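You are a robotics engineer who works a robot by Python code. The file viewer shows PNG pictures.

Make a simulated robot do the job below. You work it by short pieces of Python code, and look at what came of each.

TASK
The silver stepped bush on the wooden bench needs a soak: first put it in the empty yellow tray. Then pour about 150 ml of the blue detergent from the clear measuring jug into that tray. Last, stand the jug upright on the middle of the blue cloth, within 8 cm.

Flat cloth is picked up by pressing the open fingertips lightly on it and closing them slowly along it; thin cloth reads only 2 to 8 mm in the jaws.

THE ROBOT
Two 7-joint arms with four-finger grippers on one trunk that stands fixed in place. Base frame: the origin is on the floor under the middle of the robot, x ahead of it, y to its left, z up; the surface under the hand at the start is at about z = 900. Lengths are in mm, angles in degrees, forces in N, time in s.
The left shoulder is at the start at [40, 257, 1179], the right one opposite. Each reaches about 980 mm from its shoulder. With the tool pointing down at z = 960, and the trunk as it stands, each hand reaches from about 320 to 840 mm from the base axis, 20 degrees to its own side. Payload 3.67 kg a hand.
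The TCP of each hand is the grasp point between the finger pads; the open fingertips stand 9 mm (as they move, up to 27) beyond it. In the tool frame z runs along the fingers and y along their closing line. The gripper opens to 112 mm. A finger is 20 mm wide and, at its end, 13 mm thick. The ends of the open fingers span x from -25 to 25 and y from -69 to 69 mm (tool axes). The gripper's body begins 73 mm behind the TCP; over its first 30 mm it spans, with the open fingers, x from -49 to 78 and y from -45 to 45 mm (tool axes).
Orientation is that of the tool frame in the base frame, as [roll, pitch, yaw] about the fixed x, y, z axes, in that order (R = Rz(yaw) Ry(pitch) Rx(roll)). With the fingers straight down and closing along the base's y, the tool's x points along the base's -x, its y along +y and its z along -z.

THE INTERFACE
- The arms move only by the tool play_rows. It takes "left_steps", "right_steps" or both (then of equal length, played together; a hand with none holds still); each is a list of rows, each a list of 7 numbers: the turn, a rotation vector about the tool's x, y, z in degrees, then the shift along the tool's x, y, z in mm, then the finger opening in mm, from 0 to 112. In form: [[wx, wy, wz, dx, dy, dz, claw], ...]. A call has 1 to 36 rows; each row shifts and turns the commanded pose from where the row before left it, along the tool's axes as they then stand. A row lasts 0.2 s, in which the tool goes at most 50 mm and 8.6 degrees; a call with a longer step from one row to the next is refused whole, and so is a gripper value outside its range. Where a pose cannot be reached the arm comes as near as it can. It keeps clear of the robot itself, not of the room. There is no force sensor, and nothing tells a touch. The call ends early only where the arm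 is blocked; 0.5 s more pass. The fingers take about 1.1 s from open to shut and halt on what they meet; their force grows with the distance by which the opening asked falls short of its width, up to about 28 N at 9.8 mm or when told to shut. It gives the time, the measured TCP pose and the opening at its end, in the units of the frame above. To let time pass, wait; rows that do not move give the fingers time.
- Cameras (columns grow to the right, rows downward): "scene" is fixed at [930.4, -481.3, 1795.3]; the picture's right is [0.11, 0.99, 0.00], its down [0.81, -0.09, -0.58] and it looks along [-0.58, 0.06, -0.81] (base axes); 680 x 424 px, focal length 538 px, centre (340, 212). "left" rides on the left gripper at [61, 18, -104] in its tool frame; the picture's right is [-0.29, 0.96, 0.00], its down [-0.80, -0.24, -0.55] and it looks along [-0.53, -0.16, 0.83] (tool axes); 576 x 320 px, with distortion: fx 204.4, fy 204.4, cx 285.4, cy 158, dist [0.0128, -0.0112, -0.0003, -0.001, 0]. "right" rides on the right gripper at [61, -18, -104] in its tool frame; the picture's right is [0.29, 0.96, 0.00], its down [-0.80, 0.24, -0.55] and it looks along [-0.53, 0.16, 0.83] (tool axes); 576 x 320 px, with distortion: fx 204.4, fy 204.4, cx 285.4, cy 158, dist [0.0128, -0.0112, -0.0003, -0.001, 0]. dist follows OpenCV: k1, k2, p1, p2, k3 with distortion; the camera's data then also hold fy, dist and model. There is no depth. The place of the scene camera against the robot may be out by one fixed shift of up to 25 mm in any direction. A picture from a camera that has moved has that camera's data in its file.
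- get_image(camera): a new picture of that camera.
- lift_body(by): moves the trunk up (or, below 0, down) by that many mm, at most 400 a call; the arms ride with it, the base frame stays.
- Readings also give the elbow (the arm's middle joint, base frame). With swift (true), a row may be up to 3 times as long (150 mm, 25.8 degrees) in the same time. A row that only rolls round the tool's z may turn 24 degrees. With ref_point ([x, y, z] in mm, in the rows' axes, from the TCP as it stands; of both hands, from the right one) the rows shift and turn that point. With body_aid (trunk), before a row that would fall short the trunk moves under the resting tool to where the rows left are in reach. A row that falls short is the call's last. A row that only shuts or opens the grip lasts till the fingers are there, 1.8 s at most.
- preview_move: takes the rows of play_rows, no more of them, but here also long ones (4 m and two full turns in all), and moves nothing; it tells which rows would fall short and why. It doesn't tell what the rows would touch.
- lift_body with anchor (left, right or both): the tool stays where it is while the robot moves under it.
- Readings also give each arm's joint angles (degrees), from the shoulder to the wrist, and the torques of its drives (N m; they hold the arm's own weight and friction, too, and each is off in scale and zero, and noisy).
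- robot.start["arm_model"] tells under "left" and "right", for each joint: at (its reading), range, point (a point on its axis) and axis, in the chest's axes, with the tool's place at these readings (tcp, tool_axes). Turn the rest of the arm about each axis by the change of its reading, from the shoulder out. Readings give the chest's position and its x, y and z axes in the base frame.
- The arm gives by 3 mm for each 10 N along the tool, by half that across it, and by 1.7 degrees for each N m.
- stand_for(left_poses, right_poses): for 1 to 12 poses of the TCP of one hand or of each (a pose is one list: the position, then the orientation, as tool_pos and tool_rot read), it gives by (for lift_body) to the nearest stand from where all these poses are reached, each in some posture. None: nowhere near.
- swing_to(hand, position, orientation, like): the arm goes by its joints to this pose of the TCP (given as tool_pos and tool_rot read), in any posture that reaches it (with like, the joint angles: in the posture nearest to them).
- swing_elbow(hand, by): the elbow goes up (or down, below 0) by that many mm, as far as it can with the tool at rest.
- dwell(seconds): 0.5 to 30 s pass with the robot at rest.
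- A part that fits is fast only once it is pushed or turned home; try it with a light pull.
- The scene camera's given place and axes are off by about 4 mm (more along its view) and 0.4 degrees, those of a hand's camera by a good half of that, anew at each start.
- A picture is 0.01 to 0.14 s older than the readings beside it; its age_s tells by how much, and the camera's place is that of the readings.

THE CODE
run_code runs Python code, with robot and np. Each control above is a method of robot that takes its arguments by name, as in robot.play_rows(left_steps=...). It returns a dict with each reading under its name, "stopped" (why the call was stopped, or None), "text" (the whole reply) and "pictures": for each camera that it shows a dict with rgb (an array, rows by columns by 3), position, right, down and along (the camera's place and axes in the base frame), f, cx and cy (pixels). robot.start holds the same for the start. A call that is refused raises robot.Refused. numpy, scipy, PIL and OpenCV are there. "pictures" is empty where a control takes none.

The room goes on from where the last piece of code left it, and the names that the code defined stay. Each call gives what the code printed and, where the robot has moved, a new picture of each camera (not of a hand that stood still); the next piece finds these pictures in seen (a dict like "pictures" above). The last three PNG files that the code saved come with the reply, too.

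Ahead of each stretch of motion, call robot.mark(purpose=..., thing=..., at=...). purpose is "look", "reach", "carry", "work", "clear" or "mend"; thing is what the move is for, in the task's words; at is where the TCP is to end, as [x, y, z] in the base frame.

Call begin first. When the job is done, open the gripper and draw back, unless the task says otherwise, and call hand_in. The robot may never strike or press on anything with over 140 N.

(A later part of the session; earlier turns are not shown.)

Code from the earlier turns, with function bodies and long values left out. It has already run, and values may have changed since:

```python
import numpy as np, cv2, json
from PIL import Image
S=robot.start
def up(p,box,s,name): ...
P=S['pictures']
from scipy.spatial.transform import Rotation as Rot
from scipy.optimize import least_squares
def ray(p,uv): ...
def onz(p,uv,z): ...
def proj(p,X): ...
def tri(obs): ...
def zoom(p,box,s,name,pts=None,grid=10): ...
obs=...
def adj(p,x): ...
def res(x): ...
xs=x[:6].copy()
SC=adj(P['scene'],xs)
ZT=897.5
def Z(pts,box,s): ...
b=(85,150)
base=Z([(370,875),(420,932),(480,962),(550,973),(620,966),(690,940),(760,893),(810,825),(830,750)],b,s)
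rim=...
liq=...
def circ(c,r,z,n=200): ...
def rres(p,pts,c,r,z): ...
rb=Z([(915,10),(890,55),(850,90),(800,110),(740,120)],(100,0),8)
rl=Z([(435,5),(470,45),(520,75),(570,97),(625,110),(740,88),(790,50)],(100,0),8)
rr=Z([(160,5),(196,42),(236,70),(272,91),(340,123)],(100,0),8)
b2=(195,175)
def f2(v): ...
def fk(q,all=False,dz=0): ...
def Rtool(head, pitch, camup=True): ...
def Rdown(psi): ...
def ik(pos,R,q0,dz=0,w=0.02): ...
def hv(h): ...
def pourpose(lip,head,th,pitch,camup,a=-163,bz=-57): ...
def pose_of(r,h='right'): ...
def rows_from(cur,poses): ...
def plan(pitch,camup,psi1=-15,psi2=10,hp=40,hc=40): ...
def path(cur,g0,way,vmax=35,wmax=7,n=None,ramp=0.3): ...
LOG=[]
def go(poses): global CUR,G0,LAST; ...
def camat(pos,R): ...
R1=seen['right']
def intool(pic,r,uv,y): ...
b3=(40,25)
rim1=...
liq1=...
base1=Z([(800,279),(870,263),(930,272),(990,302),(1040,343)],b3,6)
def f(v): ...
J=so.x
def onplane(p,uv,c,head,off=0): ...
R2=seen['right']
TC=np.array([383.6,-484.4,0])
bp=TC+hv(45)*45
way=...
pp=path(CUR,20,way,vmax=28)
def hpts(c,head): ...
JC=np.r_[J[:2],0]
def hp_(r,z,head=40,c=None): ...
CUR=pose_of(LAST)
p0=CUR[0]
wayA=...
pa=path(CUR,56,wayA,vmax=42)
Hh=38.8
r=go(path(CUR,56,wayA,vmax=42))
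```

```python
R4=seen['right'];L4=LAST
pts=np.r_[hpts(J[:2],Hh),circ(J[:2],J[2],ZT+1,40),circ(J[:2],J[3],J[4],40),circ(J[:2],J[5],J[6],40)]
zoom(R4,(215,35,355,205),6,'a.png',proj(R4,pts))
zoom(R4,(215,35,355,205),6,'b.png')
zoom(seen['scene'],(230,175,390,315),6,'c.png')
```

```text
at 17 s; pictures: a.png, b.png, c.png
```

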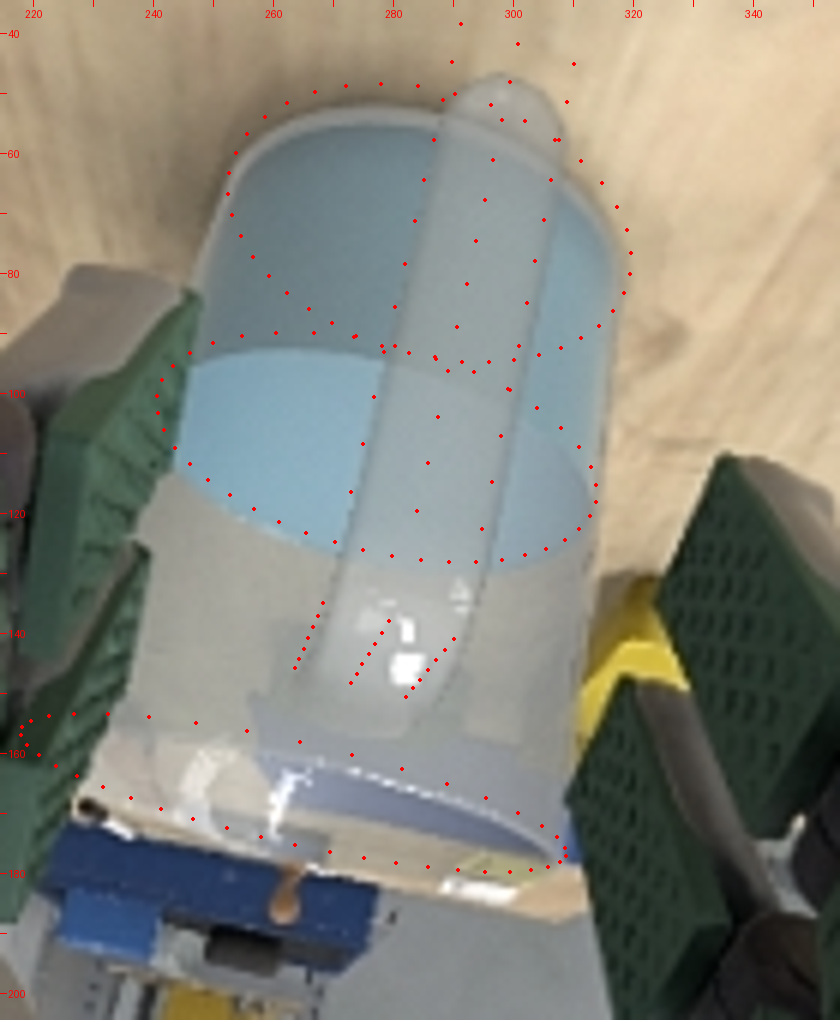

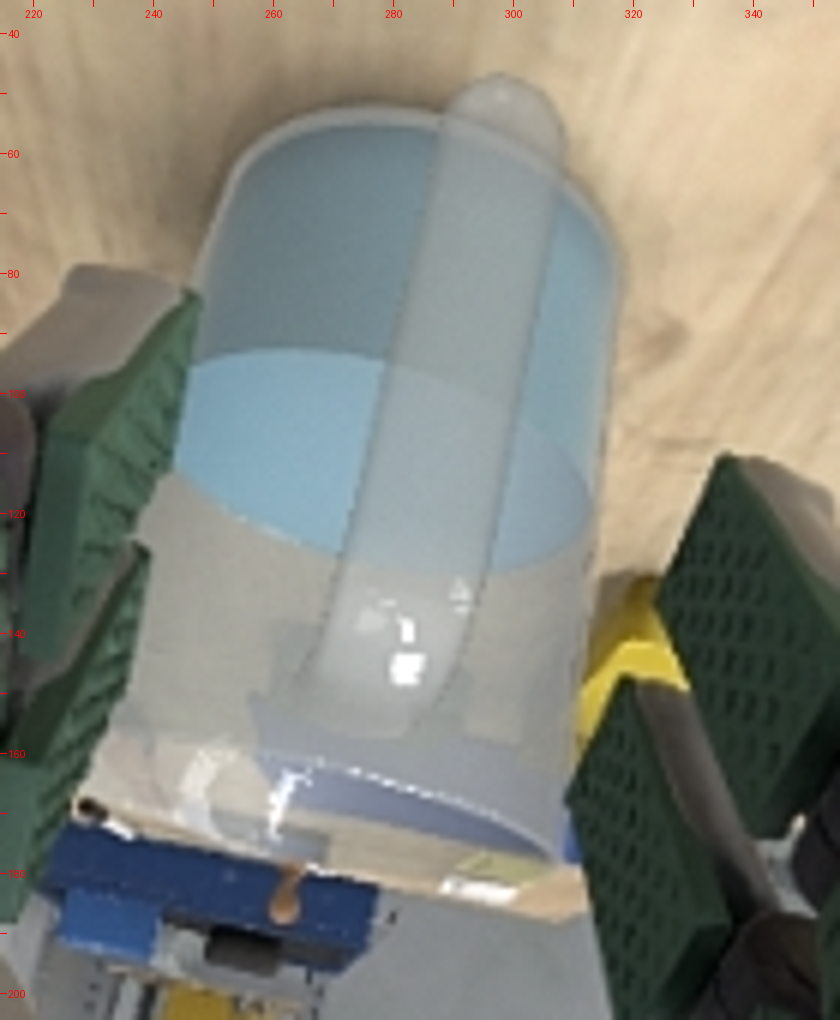

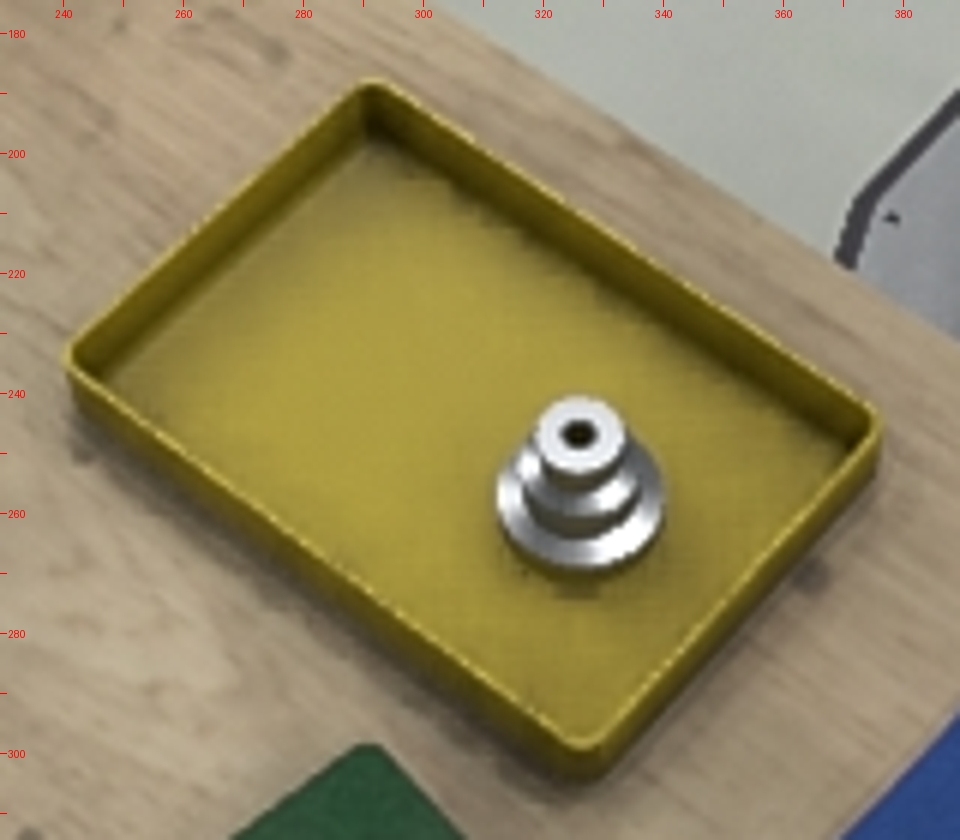

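```python
def hadj(p,x):
    # mount correction in the camera's own axes
    q=dict(p);M=np.array([p['right'],p['down'],p['along']]).T
    q['position']=np.array(p['position'])+M@x[:3]
    M2=M@Rot.from_rotvec(np.radians(x[3:6])).as_matrix()
    q['right'],q['down'],q['along']=M2.T
    return q
def cres(p,pts,c,r,z):
    uv=proj(p,circ(c,r,z,720));out=[]
    for q in pts:
        i=np.argmin(((uv-q)**2).sum(1));t=uv[(i+1)%720]-uv[i-1];t/=np.linalg.norm(t)
        out.append((q-uv[i])@[t[1],-t[0]])
    return np.array(out)
b4=(215,35)
base4=Z([(240,155),(290,120),(370,104),(440,111),(575,185),(612,228)],b4,6)
liq4=Z([(200,366),(250,351),(310,348),(380,357),(530,430),(575,470),(590,510),(570,548),(500,572),(330,551),(270,526),(215,497),(180,470)],b4,6)
rim4=Z([(340,768),(400,782),(460,803),(520,833),(150,838),(250,860),(320,871)],b4,6)
b5=(0,100)
base2=Z([(430,84),(510,75),(600,88),(700,125),(780,176),(850,235)],b5,5)
liq2=Z([(20,275),(90,268),(180,277),(280,302),(380,340),(660,502),(5,622),(60,665),(150,718),(230,757),(295,782)],b5,5)
pobs={k:dict(v) for k,v in obs.items()}
pobs['s1']['R1']=Z([(459,526)],(170,60),4)[0]
pobs['t3']['R1']=Z([(527,305)],(170,60),4)[0]
pobs['t2']['R1']=Z([(1054,435)],(170,60),4)[0]
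pobs['bush']=dict(scene=Z([(413,263)],b2,16)[0],R1=Z([(463,508)],(250,40),14)[0],R2=Z([(478,557)],(220,65),7)[0])
pobs['spout']=dict(scene=Z([(598,575)],b,9)[0],right=Z([(625,197)],(100,0),8)[0])
pn=list(pobs)
tips=[(Z([(685,213),(637,311),(615,359),(577,440)],(170,60),4),'R1',LOG[0],33),(Z([(752,660),(675,783),(640,845),(576,945)],(230,0),5),'right',S,56.1)]
def cams_of(x):
    return {'scene':adj(P['scene'],x[:6]),'left':hadj(P['left'],x[12:18]),**{k:hadj(p,x[6:12]) for k,p in dict(right=P['right'],R1=R1,R2=R2,R4=R4).items()}}
def res(x):
    C=cams_of(x);j=x[18:26];tz=x[26:28];X=x[28:].reshape(-1,3);r=[]
    for k,Xk in zip(pn,X):
        for c,uv in pobs[k].items(): r+=list((proj(C[c],Xk)[0]-uv)/0.6)
    r+=list(x[:3]/13)+list(x[3:6]/.4)+list(x[6:9]/2.5)+list(x[9:12]/.35)+list(x[12:15]/2.5)+list(x[15:18]/.35)
    z0=j[7]
    r+=[(X[4,2]-z0)/.3,(X[5,2]-z0)/.3]+[(X[i,2]-z0-2)/1.5 for i in range(4)]+[(X[8,2]-X[7,2]),(X[9,2]-X[7,2])]
    for c,bb_,ri,li in(('scene',base,rim,liq),('right',rb,rr,rl),('R1',base1,rim1,liq1),('R2',base2,[],liq2),('R4',base4,rim4,liq4)):
        r+=list(cres(C[c],bb_,j[:2],j[2],z0+.5)/.8)+list(cres(C[c],ri,j[:2],j[3],j[4])/.8)+list(cres(C[c],li,j[:2],j[5],j[6])/.8)
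    for (uvs,c,rd,y),z in zip(tips,tz):
        p,R=pose_of(rd)
        r+=list(((proj(C[c],[p+R@[a,y,z] for a in(25,5,-5,-25)])-uvs)/1.5).ravel())
    return np.array(r)
X0=np.concatenate([tri([(cams_of(np.zeros(18))[c],uv) for c,uv in pobs[k].items()])[0] for k in pn])
sol=least_squares(res,np.r_[xs,np.zeros(12),J[:7],ZT,25,11,X0],diff_step=None,x_scale=1.0)
xb=sol.x;print(np.round(xb[:18].reshape(3,6),2),sol.cost,len(sol.fun));print(np.round(xb[18:28],2))
for k,X in zip(pn,xb[28:].reshape(-1,3)):print(k,X)
C=cams_of(xb);J2=xb[18:26]
# scale marks on the outer wall
def oncone(p,uv,j):
    o,d=ray(p,uv);ts=np.arange(50,400,.05);X=o+ts[:,None]*d
    e=np.linalg.norm(X[:,:2]-j[:2],axis=1)-(j[2]+(j[3]+.7-j[2])*(X[:,2]-j[7])/(j[4]-j[7]))
    i=np.argmax(e<0);return X[i]
for n_,q in (('125',(826,320)),('250',(730,337)),('250b',(805,417)),('375',(720,453)),('500',(592,483)),('500b',(636,518)),('500txt',(512,440)),('750txt',(285,643))):
    X=oncone(C['R2'],Z([q],b5,5)[0],J2);print(n_,X,round(X[2]-J2[7],1))
print('bar',[onplane(C['R1'],Z([q],b3,6)[0],J2,38.8) for q in((520,148),(350,171),(210,188))])
```

```text
[[ -9.   -3.3 -17.4   0.3  -0.4   0.2]
 [  2.    4.   -2.2   0.6   0.1   0.2]
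 [ -0.8   0.3  -0.8   0.1  -0.3  -0. ]] 46.33968904915644 244
[ 324.2 -783.1   49.8   58.  1045.7   51.5  962.5  902.    18.4    7.1]
A [ 436.1 -293.4  904.5]
B [ 673.  -510.8  904. ]
C [648.9 -51.4 903.8]
D [ 887.1 -270.6  904. ]
s1 [ 505.6 -622.   901.9]
s2 [ 680.1 -578.5  902. ]
ring [ 673.3 -639.6  905. ]
t1 [ 506.7 -459.4  928.2]
t2 [ 405.5 -358.2  927.6]
t3 [ 357.  -606.1  929. ]
bush [ 264.2 -644.1  947.1]
spout [ 379.6 -738.  1047.8]
125 [ 303.3 -736.6  921.3] 19.3
250 [ 295.3 -739.9  937.5] 35.5
250b [ 309.3 -733.3  937.3] 35.3
375 [ 302.6 -734.8  952.7] 50.7
500 [ 294.4 -738.3  967.3] 65.3
500b [ 299.7 -735.2  967.3] 65.3
500txt [ 287.5 -743.7  968.3] 66.3
750txt [ 286.3 -742.4  996. ] 94.0
bar [array([-94.1, 935.7]), array([-95.1, 981.9]), array([ -96.2, 1010.4])]
at 17 s; pictures: none, as the robot has not moved
```

```python
xm=xb[6:12]
JC=np.array([324.6,-783.9,0]);ZT=900.5
def onfront(p,uv,r):
    o,d=ray(p,uv);n=hv(Hh);c3=JC-n*r
    X=o+d*((c3-o)@n)/(d@n);return np.array([(X-c3)@hv(Hh+90),X[2]])
for cam in(R4,C['R4']):
  for a,b_ in(((438,140),(560,170)),((400,290),(530,330)),((366,440),(508,470)),((340,570),(488,590))):
    A_=onfront(cam,Z([a],b4,6)[0],96);B_=onfront(cam,Z([b_],b4,6)[0],96);print(A_,B_,'mid',(A_+B_)/2)
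CUR=pose_of(LAST)
print('tcp lateral',(CUR[0]-JC)@hv(Hh+90),'radial',(CUR[0]-JC)@hv(Hh))
```

```text
[-11.2 949.1] [  9.1 947. ] mid [ -1. 948.]
[-11.6 977.1] [  9.6 976.9] mid [ -1. 977.]
[ -11.4 1003. ] [  10.6 1001.2] mid [  -0.4 1002.1]
[ -10.7 1024. ] [  11.3 1020.9] mid [   0.3 1022.5]
[ -8.8 948.7] [ 12.  946.6] mid [  1.6 947.6]
[ -9.2 977.4] [ 12.4 977.3] mid [  1.6 977.3]
[  -9. 1004.] [  13.4 1002.1] mid [   2.2 1003. ]
[  -8.3 1025.4] [  14.  1022.2] mid [   2.8 1023.8]
tcp lateral -3.4447037992997833 radial -149.56087060369464
at 17 s; pictures: none, as the robot has not moved
```

```python
lat=hv(Hh+90)*1.5
GP=hp_(99,984,Hh)+lat
way=[(hp_(122,1016,Hh)+lat,Rtool(Hh,42,False),54),(GP,Rtool(Hh,40,False),44)]
r=go(path(CUR,58,way,vmax=20))
```

```text
t 18.8 n 8 stopped None pos [ 247.8 -845.4  981.9] err [ 1.3 -0.6 -2.1] rot err [-0.3  0.  -0. ] w 43.9 q [88.6, 112.9, -98.0, 54.8, 145.3, -91.0, -100.4] chest [1.9, -5.1, 1176.5]
at 19 s; pictures: scene, right
```

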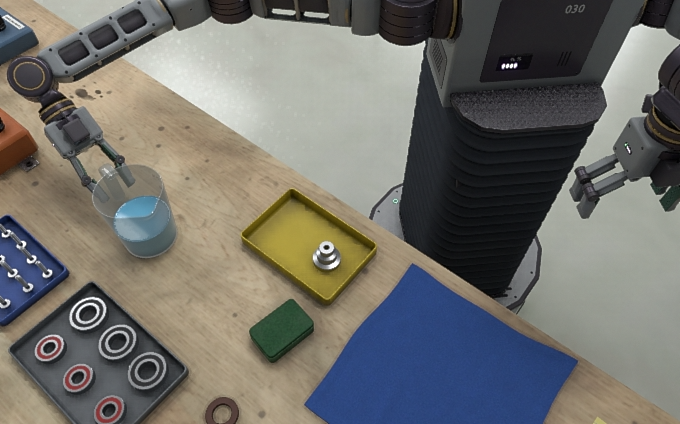

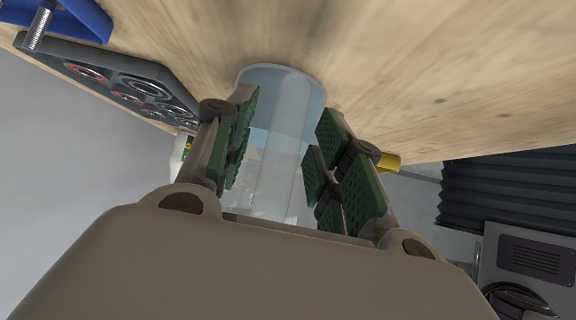

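```python
R5=hadj(seen['right'],xm);L5=LAST
pts=np.r_[hpts(JC+hv(Hh)*1+lat,Hh),circ(JC,49.8,ZT+.5,40),circ(JC,58.3,ZT+143.8,40),circ(JC,51.6,ZT+60.5,40)]
zoom(R5,(200,45,370,235),5,'a.png',proj(R5,pts))
zoom(R5,(200,45,370,235),5,'b.png')
zoom(seen['scene'],(50,110,190,265),6,'c.png')
```

```text
at 19 s; pictures: a.png, b.png, c.png
```

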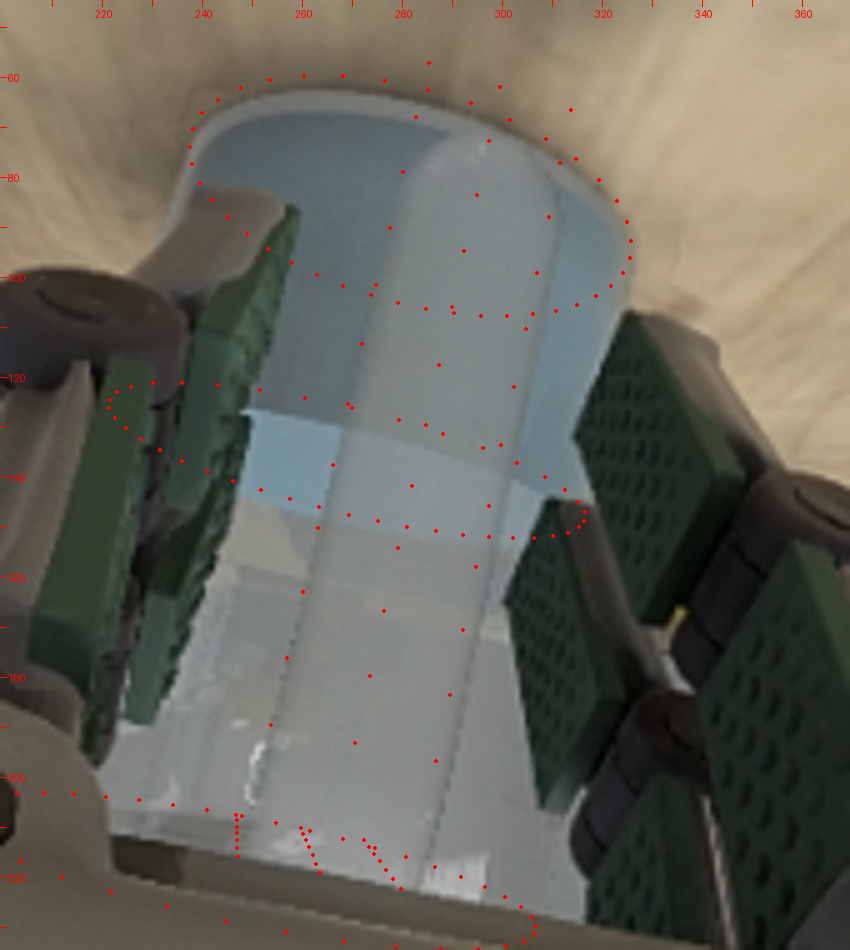

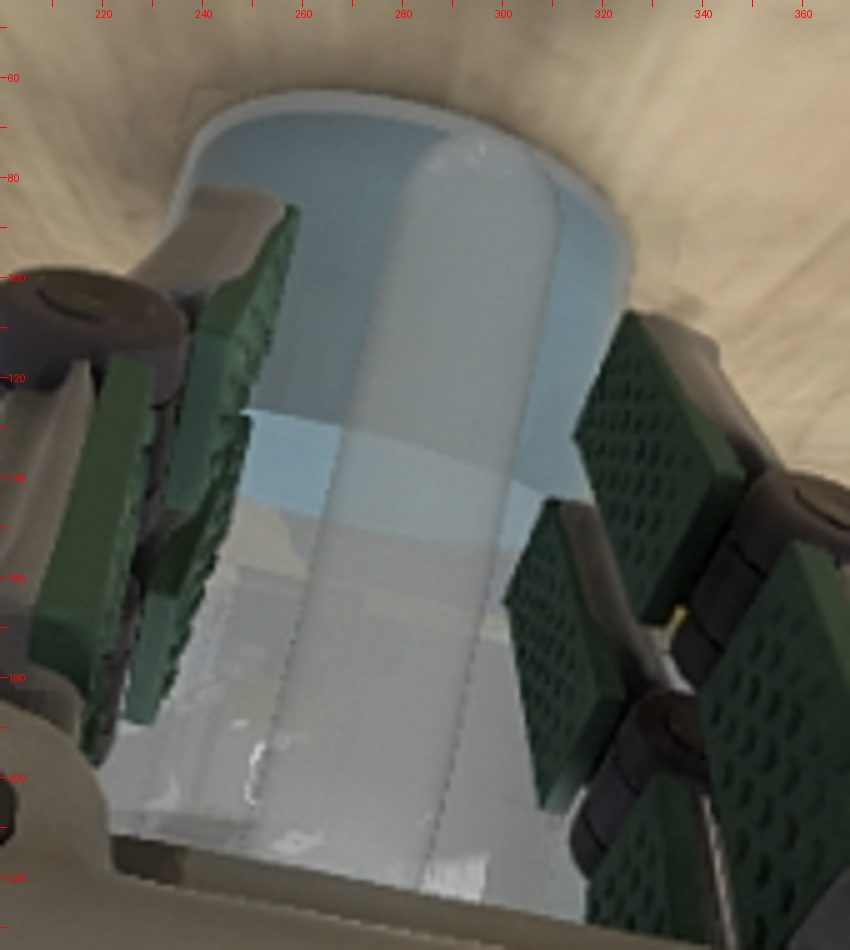

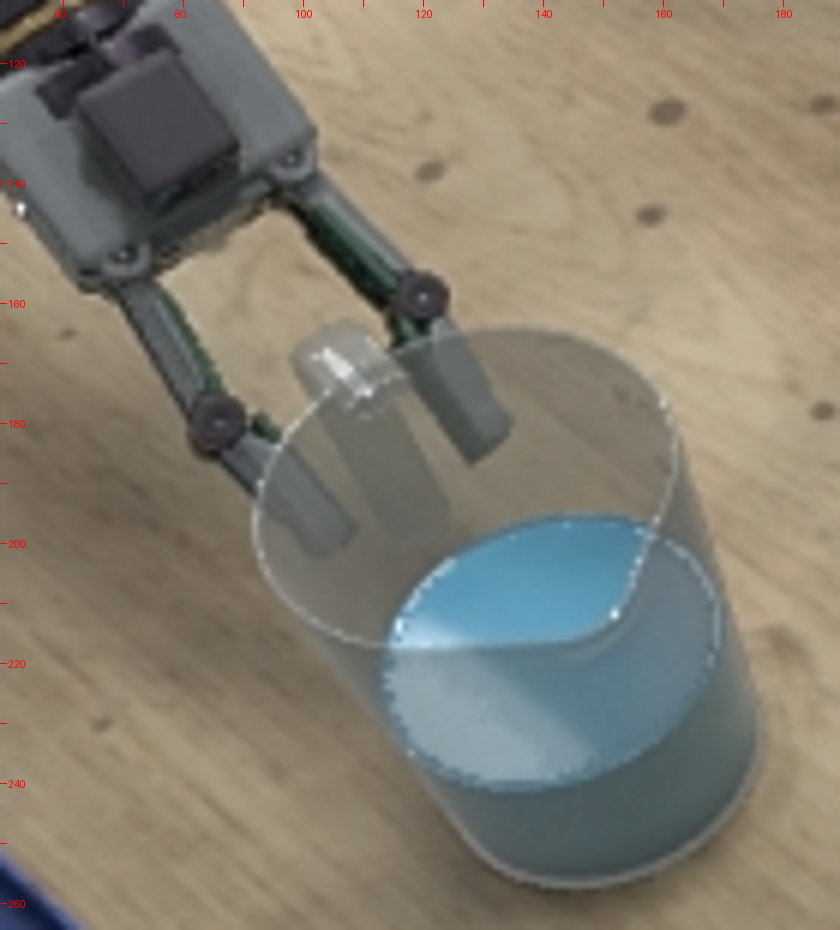

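```python
CUR=pose_of(LAST);p1=CUR[0]+hv(Hh+90)*1.5
r=go([(p1,CUR[1],32),(p1,CUR[1],22),(p1,CUR[1],0)])
print(r['right_joint torques'])
```

```text
t 19.9 n 3 stopped None pos [ 246.  -843.4  982.8] err [-0.9  0.8  0.9] rot err [-0.  -0.   0.1] w 21.7 q [88.6, 113.1, -98.0, 55.0, 145.3, -91.0, -100.3] chest [1.9, -4.9, 1176.5]
[-0.4, -1.16, 8.75, -0.94, 1.58, -0.01, -0.1]
at 20 s; pictures: scene, right
```

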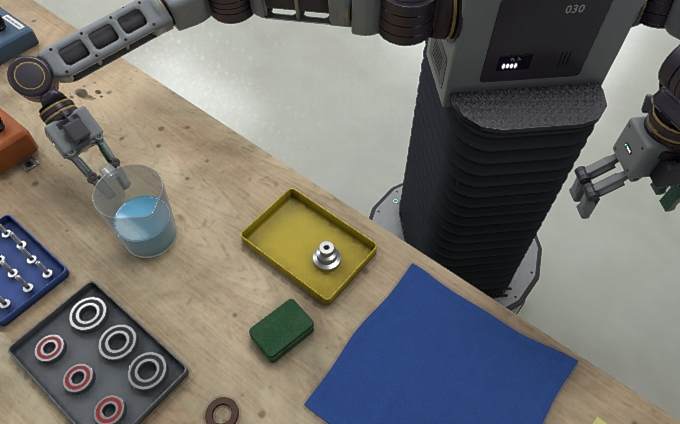

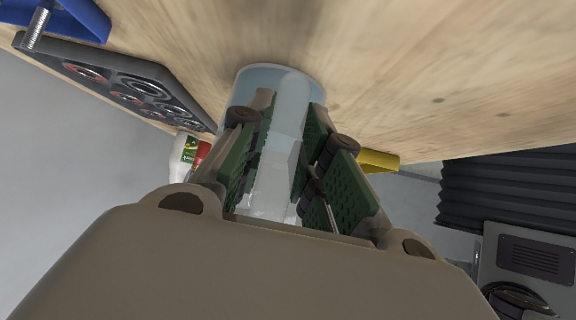

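```python
R6=hadj(seen['right'],xm);L6=LAST;S6=seen['scene']
GRASP=pose_of(LAST)
CUR=pose_of(LAST)
robot.mark(purpose="carry",thing="clear measuring jug",at=[250,-836,1040])
r=go(path(CUR,0,[(CUR[0]+[3,6,56],CUR[1],0)],n=7,ramp=.45))
print(r['right_joint torques'])
```

```text
t 21.8 n 7 stopped None pos [ 248.2 -838.2 1039.1] err [-0.8 -0.8  0.3] rot err [ 0.1  0.  -0.1] w 21.7 q [86.9, 114.9, -89.0, 58.1, 141.9, -93.7, -94.5] chest [3.5, -3.7, 1183.3]
[-0.71, -1.28, 9.94, 0.29, 1.85, -0.07, -0.07]
at 22 s; pictures: scene, right
```

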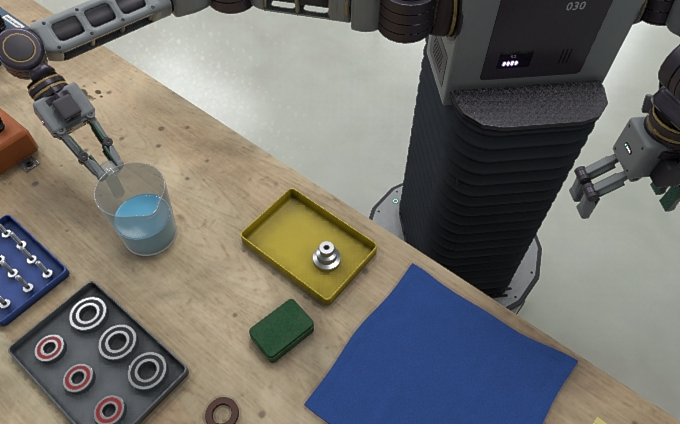

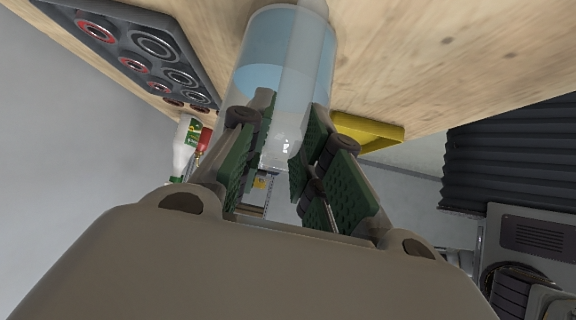

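```python
R7=hadj(seen['right'],xm);L7=LAST
def side(ps,box,s,name):
    ims=[Image.fromarray(p['rgb']).crop(box).resize(((box[2]-box[0])*s,(box[3]-box[1])*s),Image.BICUBIC) for p in ps]
    W=Image.new('RGB',(sum(i.width for i in ims),ims[0].height))
    for k,i in enumerate(ims):W.paste(i,(k*i.width,0))
    W.save(name)
side([R6,R7],(210,45,350,235),5,'a.png')
side([S6,seen['scene']],(50,100,190,265),5,'b.png')
```

```text
at 22 s; pictures: a.png, b.png
```

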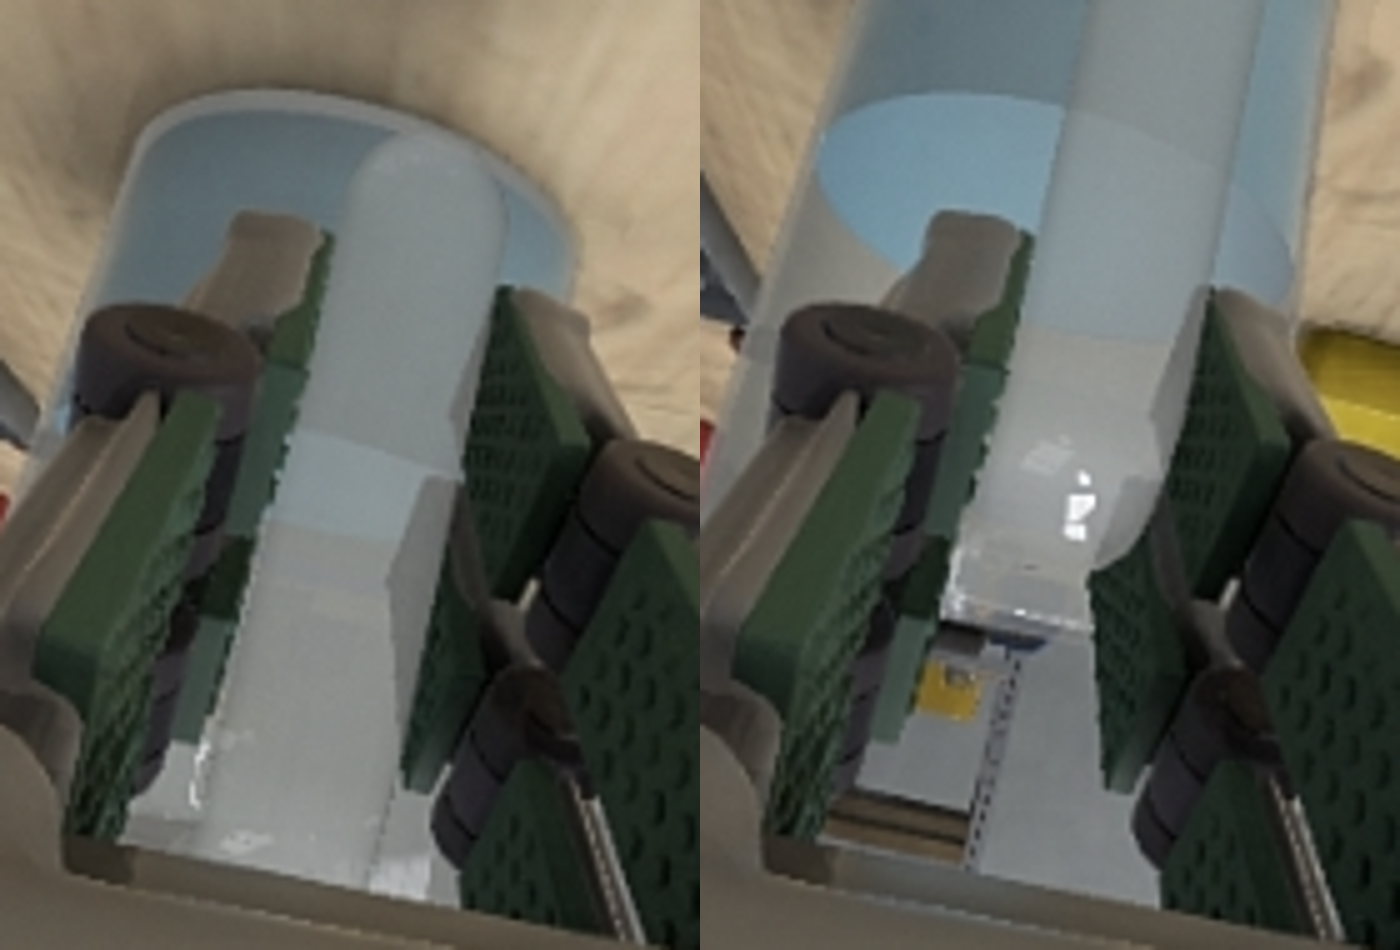

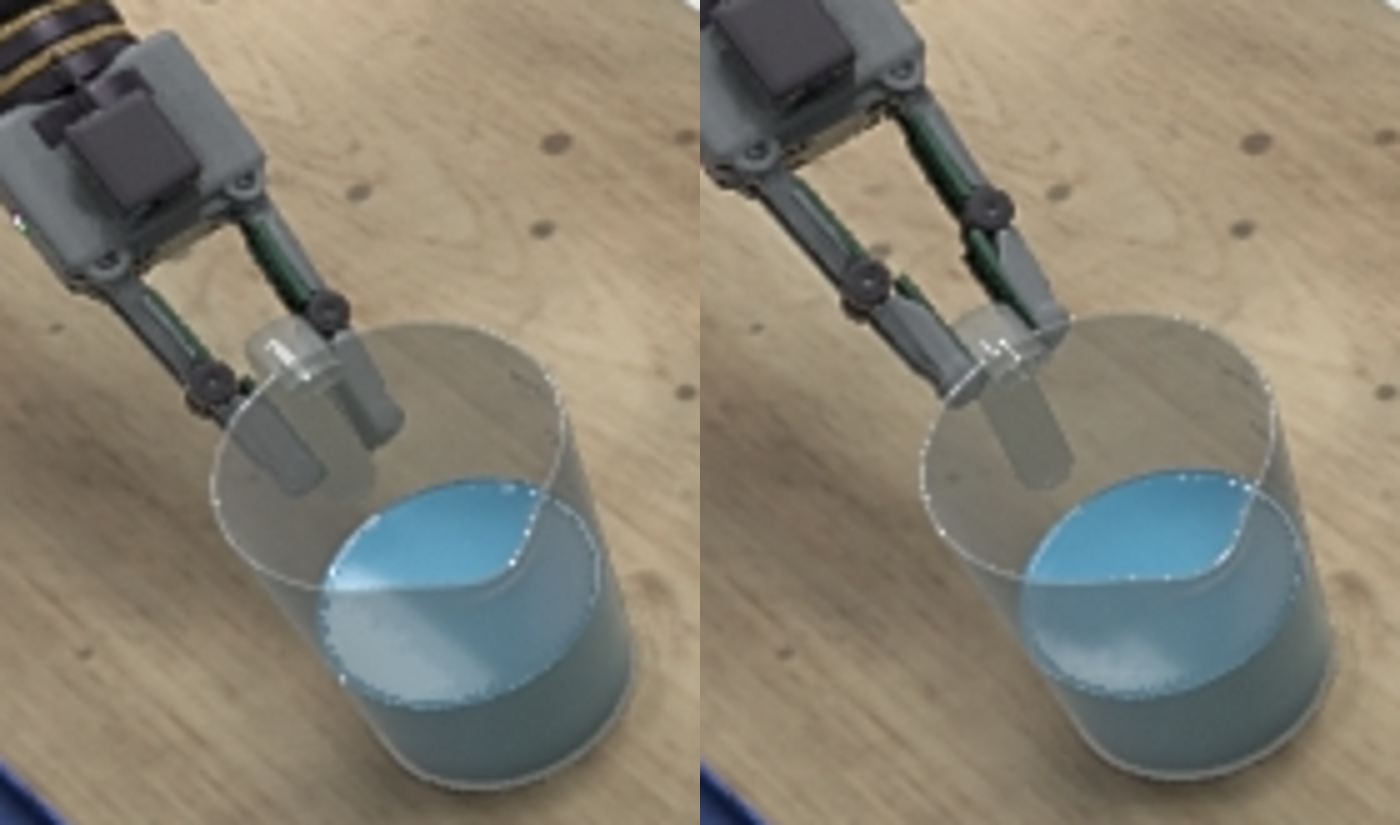

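```python
print(LOG[-2]['text']);print(LOG[-1]['text'])
S7=seen['scene']
g=robot.get_image(camera='right');print(g.keys());print(g['text'])
R7b=hadj(g['pictures']['right'],xm)
g=robot.get_image(camera='scene');S7b=g['pictures']['scene']
zoom(R7b,(200,0,370,200),5,'a.png')
zoom(S7b,(70,125,190,265),7,'b.png')
zoom(R6,(235,60,335,215),7,'c.png')
```

```text
t: 19.9
left_tool_pos: [508.2, -26.0, 1164.4]
left_tool_rot: [179.9, -0.1, -179.9]
left_gripper_width: 112.1
left_joint angles: [101.3, 17.6, -74.5, 89.3, -78.9, 108.7, -104.9]
left_joint torques: [26.14, -1.03, 11.19, -2.88, -0.21, -0.02, -0.05]
left_elbow: [377.1, 333.7, 1252.2]
right_tool_pos: [246.0, -843.4, 982.8]
right_tool_rot: [179.6, 50.0, -141.3]
right_gripper_width: 21.7
right_joint angles: [88.6, 113.1, -98.0, 55.0, 145.3, -91.0, -100.3]
right_joint torques: [-0.4, -1.16, 8.75, -0.94, 1.58, -0.01, -0.1]
right_elbow: [-67.9, -592.6, 1175.6]
right joints allow a turn about the tool's z of: [280.0, -80.0]
trunk travel left (down, up): [-300.0, 214.0]
chest position: [1.9, -4.9, 1176.5]
chest axes: [[1.0, 0.0, -0.0029], [0.0, 1.0, 0.003], [0.0029, -0.003, 1.0]]
t: 21.8
left_tool_pos: [508.2, -26.1, 1164.4]
left_tool_rot: [179.9, -0.1, -179.9]
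left_gripper_width: 112.1
left_joint angles: [100.9, 17.8, -74.8, 89.9, -79.2, 108.2, -104.8]
left_joint torques: [26.52, -1.19, 10.98, -2.78, -0.15, -0.03, -0.06]
left_elbow: [375.1, 335.9, 1257.2]
right_tool_pos: [248.2, -838.2, 1039.1]
right_tool_rot: [179.8, 50.0, -141.2]
right_gripper_width: 21.7
right_joint angles: [86.9, 114.9, -89.0, 58.1, 141.9, -93.7, -94.5]
right_joint torques: [-0.71, -1.28, 9.94, 0.29, 1.85, -0.07, -0.07]
right_elbow: [-78.7, -588.7, 1189.7]
right joints allow a turn about the tool's z of: [270.0, -80.0]
trunk travel left (down, up): [-300.0, 214.0]
chest position: [3.5, -3.7, 1183.3]
chest axes: [[1.0, 0.0, -0.0028], [0.0, 1.0, 0.0034], [0.0028, -0.0034, 1.0]]
dict_keys(['stopped', 'text', 'taken', 'pictures'])
taken
at 22 s; pictures: a.png, b.png, c.png
```

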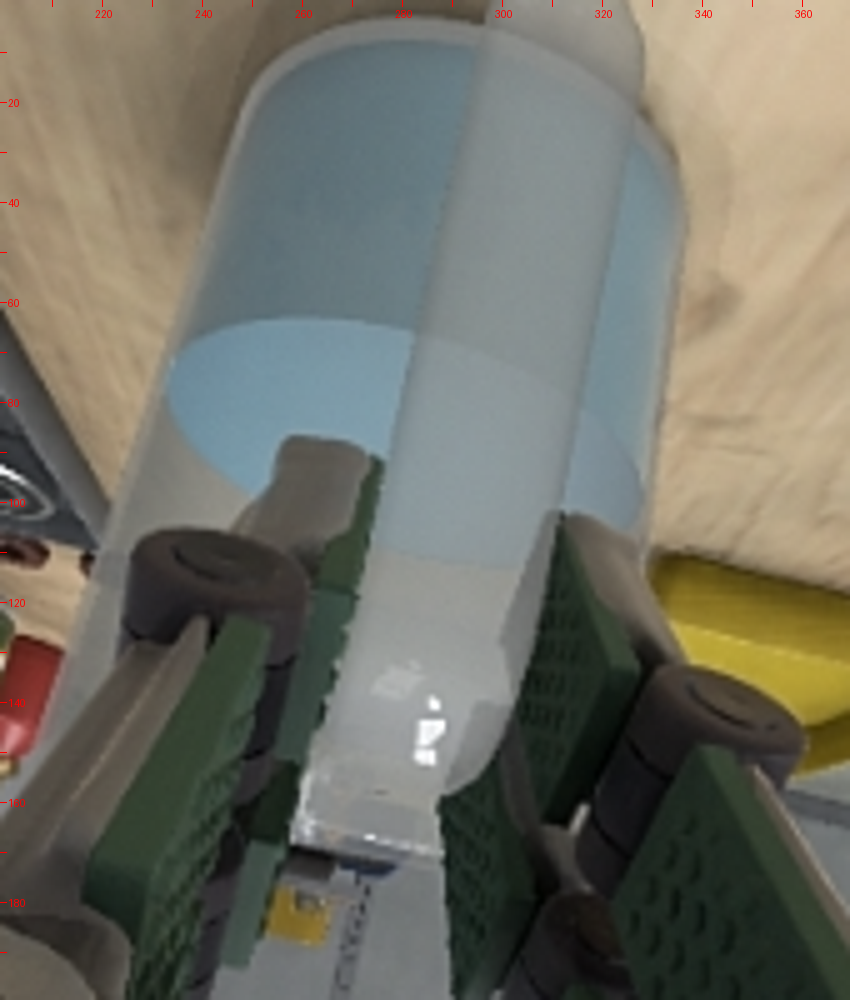

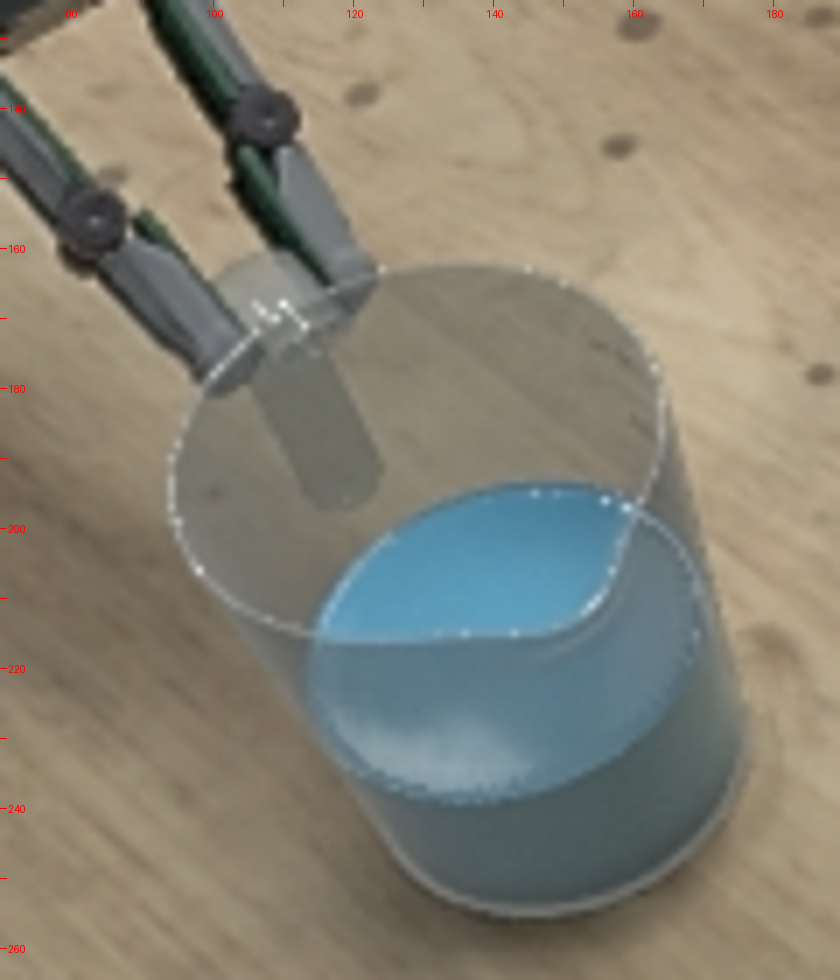

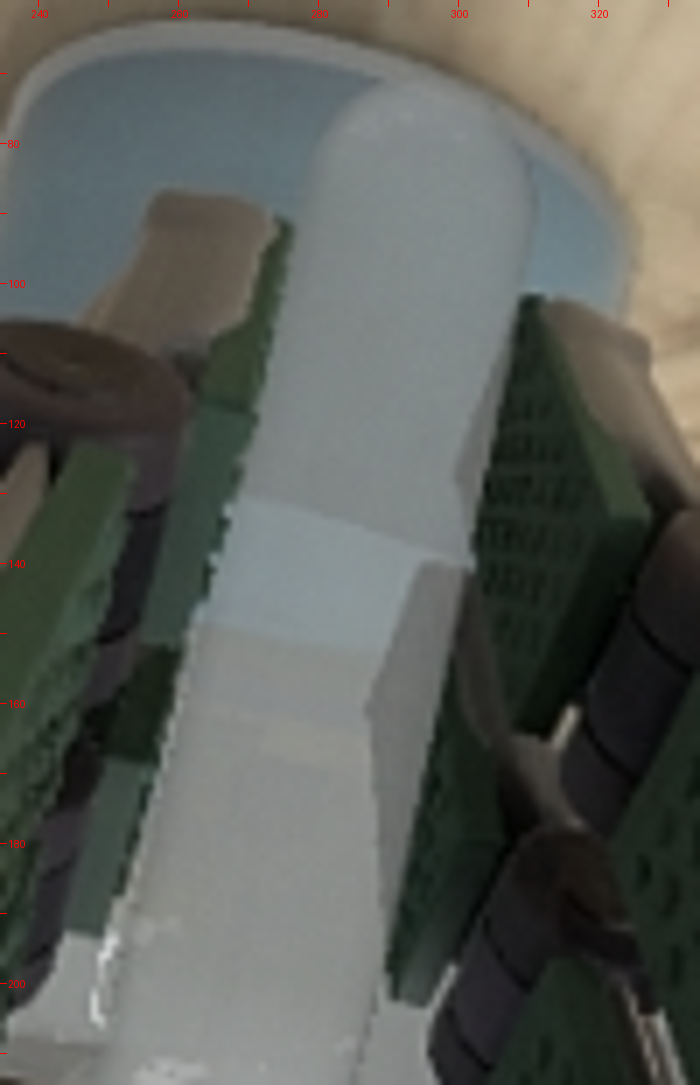

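```python
xsc=xb[:6]
def SCf(p):return adj(p,xsc)
HJ=143.7
def jugR(head,tilt,roll=0): return (Rot.from_euler('z',head,degrees=True)*Rot.from_euler('y',tilt,degrees=True)*Rot.from_euler('x',roll,degrees=True)).as_matrix()
def cres3(p,pts,X):
    uv=proj(p,X);out=[];n=len(uv)
    for q in pts:
        i=np.argmin(((uv-q)**2).sum(1));t=uv[(i+1)%n]-uv[i-1];t/=np.linalg.norm(t)
        out.append((q-uv[i])@[t[1],-t[0]])
    return np.array(out)
def jc(o,R,r,h,n=720): return circ([0,0],r,h,n)@R.T+o
def fitjug(obsl,x0,head=Hh):
    def f(v):
        R=jugR(head,v[3],v[4]);o=v[:3]
        return np.concatenate([cres3(p,pts,jc(o,R,*{'base':(49.8,.5),'rim':(58,HJ)}[k])) for p,k,pts in obsl])
    s=least_squares(f,x0);return s.x,np.sqrt(np.mean(s.fun**2))
base5=Z([(195,135),(250,98),(320,90),(400,101),(560,168),(615,215)],(200,45),5)
print('before',*fitjug([(SCf(P['scene']),'base',base),(SCf(P['scene']),'rim',rim),(R5,'base',base5)],[324,-783,902,0,0]))
base7=Z([(250,85),(310,38),(400,17),(470,21),(645,110),(678,160)],(200,0),5)
b7=(70,125)
sb7=Z([(385,850),(430,895),(490,914),(550,917),(620,900),(690,852),(735,790),(746,730)],b7,7)
sr7=Z([(171,480),(180,440),(210,378),(382,270),(460,262),(530,268),(590,293),(635,333),(660,380),(177,522),(200,570),(250,613),(300,633)],b7,7)
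v7,e=fitjug([(SCf(S7b),'base',sb7),(SCf(S7b),'rim',sr7),(R7b,'base',base7)],[324,-783,902,0,0]);print('after',v7,e)
R_=jugR(Hh,v7[3],v7[4]);print('base z range',jc(v7[:3],R_,49.8,0)[:,2].min(),jc(v7[:3],R_,49.8,0)[:,2].max())
zoom(R7b,(200,0,370,200),5,'a.png',proj(R7b,np.r_[jc(v7[:3],R_,49.8,.5,60),jc(v7[:3],R_,58,HJ,60)]))
for r in LOG: print(r['t'],r['right_gripper_width'],r['right_joint torques'])
```

```text
before [ 324.8 -783.2  903.     0.3   -0.1] 0.2722109376664636
after [ 319.8 -784.9  904.2    2.4   -1.3] 0.41319432764864567
base z range 901.8326667992771 906.5916460686922
3.0 65.9 [1.14, 9.66, 9.5, -4.57, 0.21, 0.11, -0.05]
6.1 61.9 [1.17, 11.36, 8.77, -2.66, 0.05, 0.22, -0.03]
6.9 30.8 [1.49, 11.25, 9.29, -3.01, -0.15, 0.31, -0.05]
10.7 30.8 [8.24, 9.39, 7.5, -0.21, -0.03, 0.64, -0.1]
12.3 55.8 [10.04, 11.72, 9.3, 0.57, 0.08, 0.23, 0.0]
16.8 57.7 [-1.51, 3.84, 7.86, 0.42, 1.29, 0.09, -0.02]
18.8 43.9 [-0.88, -0.15, 9.13, -0.18, 1.51, 0.0, -0.05]
19.9 21.7 [-0.4, -1.16, 8.75, -0.94, 1.58, -0.01, -0.1]
21.8 21.7 [-0.71, -1.28, 9.94, 0.29, 1.85, -0.07, -0.07]
at 22 s; pictures: a.png
```

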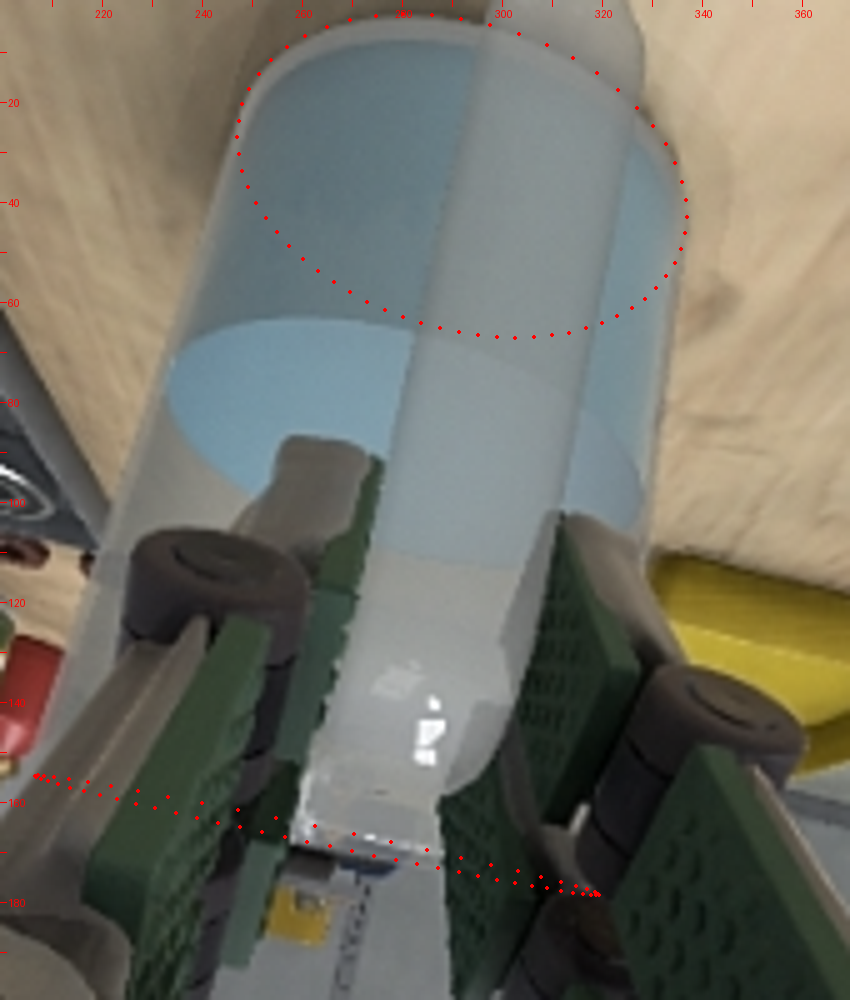

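```python
CUR=pose_of(LAST);p0=CUR[0];Rg=Rtool(Hh,40,False)
robot.mark(purpose="mend",thing="clear measuring jug (handle)",at=[243,-846,984])
tgt=np.array([243.5,-845.5,984])
poses=[(p0+[-.7,-1,-2],Rg,0),(p0+[-2,-3,-6],Rg,0),(p0+[-3.5,-5.5,-11],Rg,38),(p0+[-4.5,-7,-19],Rg,38),(tgt+[0,0,24],Rg,38),(tgt+[0,0,12],Rg,38),(tgt+[0,0,4],Rg,38),(tgt,Rg,38)]
r=go(poses)
```

```text
t 23.7 n 8 stopped None pos [ 243.5 -845.9  984.6] err [ 0.  -0.4  0.6] rot err [ 0.1 -0.1  0. ] w 37.9 q [89.8, 113.1, -98.9, 54.7, 145.0, -90.9, -100.7] chest [3.7, -3.5, 1183.3]
at 24 s; pictures: scene, right
```

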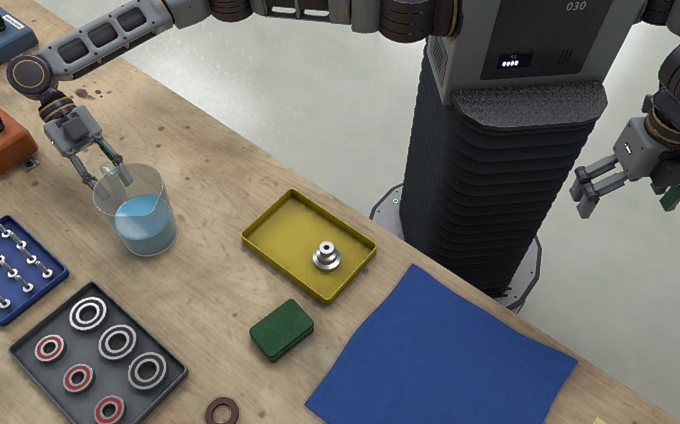

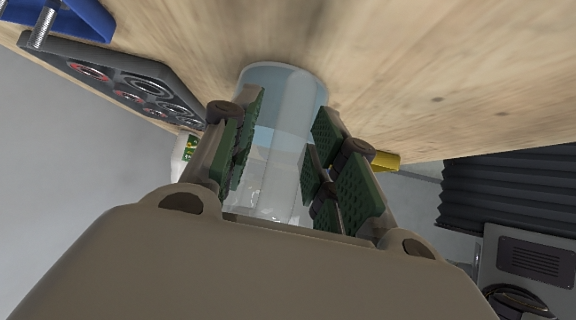

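```python
R8=hadj(seen['right'],xm);L8=LAST;S8=seen['scene']
def edge_refine(p,X,half=3,step=8,mask=None):
    # nearest strongest edge along the normal of a projected curve
    uv=proj(p,X);img=cv2.GaussianBlur(p['rgb'].astype(np.float32),(0,0),.6);out=[]
    for i in range(0,len(uv),step):
        t=uv[(i+1)%len(uv)]-uv[i-1];t/=np.linalg.norm(t);n=np.array([t[1],-t[0]])
        s=np.arange(-half,half+.01,.25);q=(uv[i]+s[:,None]*n).astype(np.float32)
        v=cv2.remap(img,q[:,0][None],q[:,1][None],cv2.INTER_CUBIC)[0]
        g=np.linalg.norm(np.gradient(v,axis=0),axis=1);k=np.argmax(g);out.append((*q[k],g[k]))
    return np.array(out)
zoom(R8,(200,45,370,235),5,'a.png')
zoom(S8,(70,125,190,265),7,'b.png',proj(SCf(S8),np.r_[jc(np.array([324.8,-783.2,903]),np.eye(3),49.8,.5,50),jc(np.array([324.8,-783.2,903]),np.eye(3),58,HJ,50)]))
side([R5,R8],(210,45,350,235),5,'c.png')
```

```text
at 24 s; pictures: a.png, b.png, c.png
```

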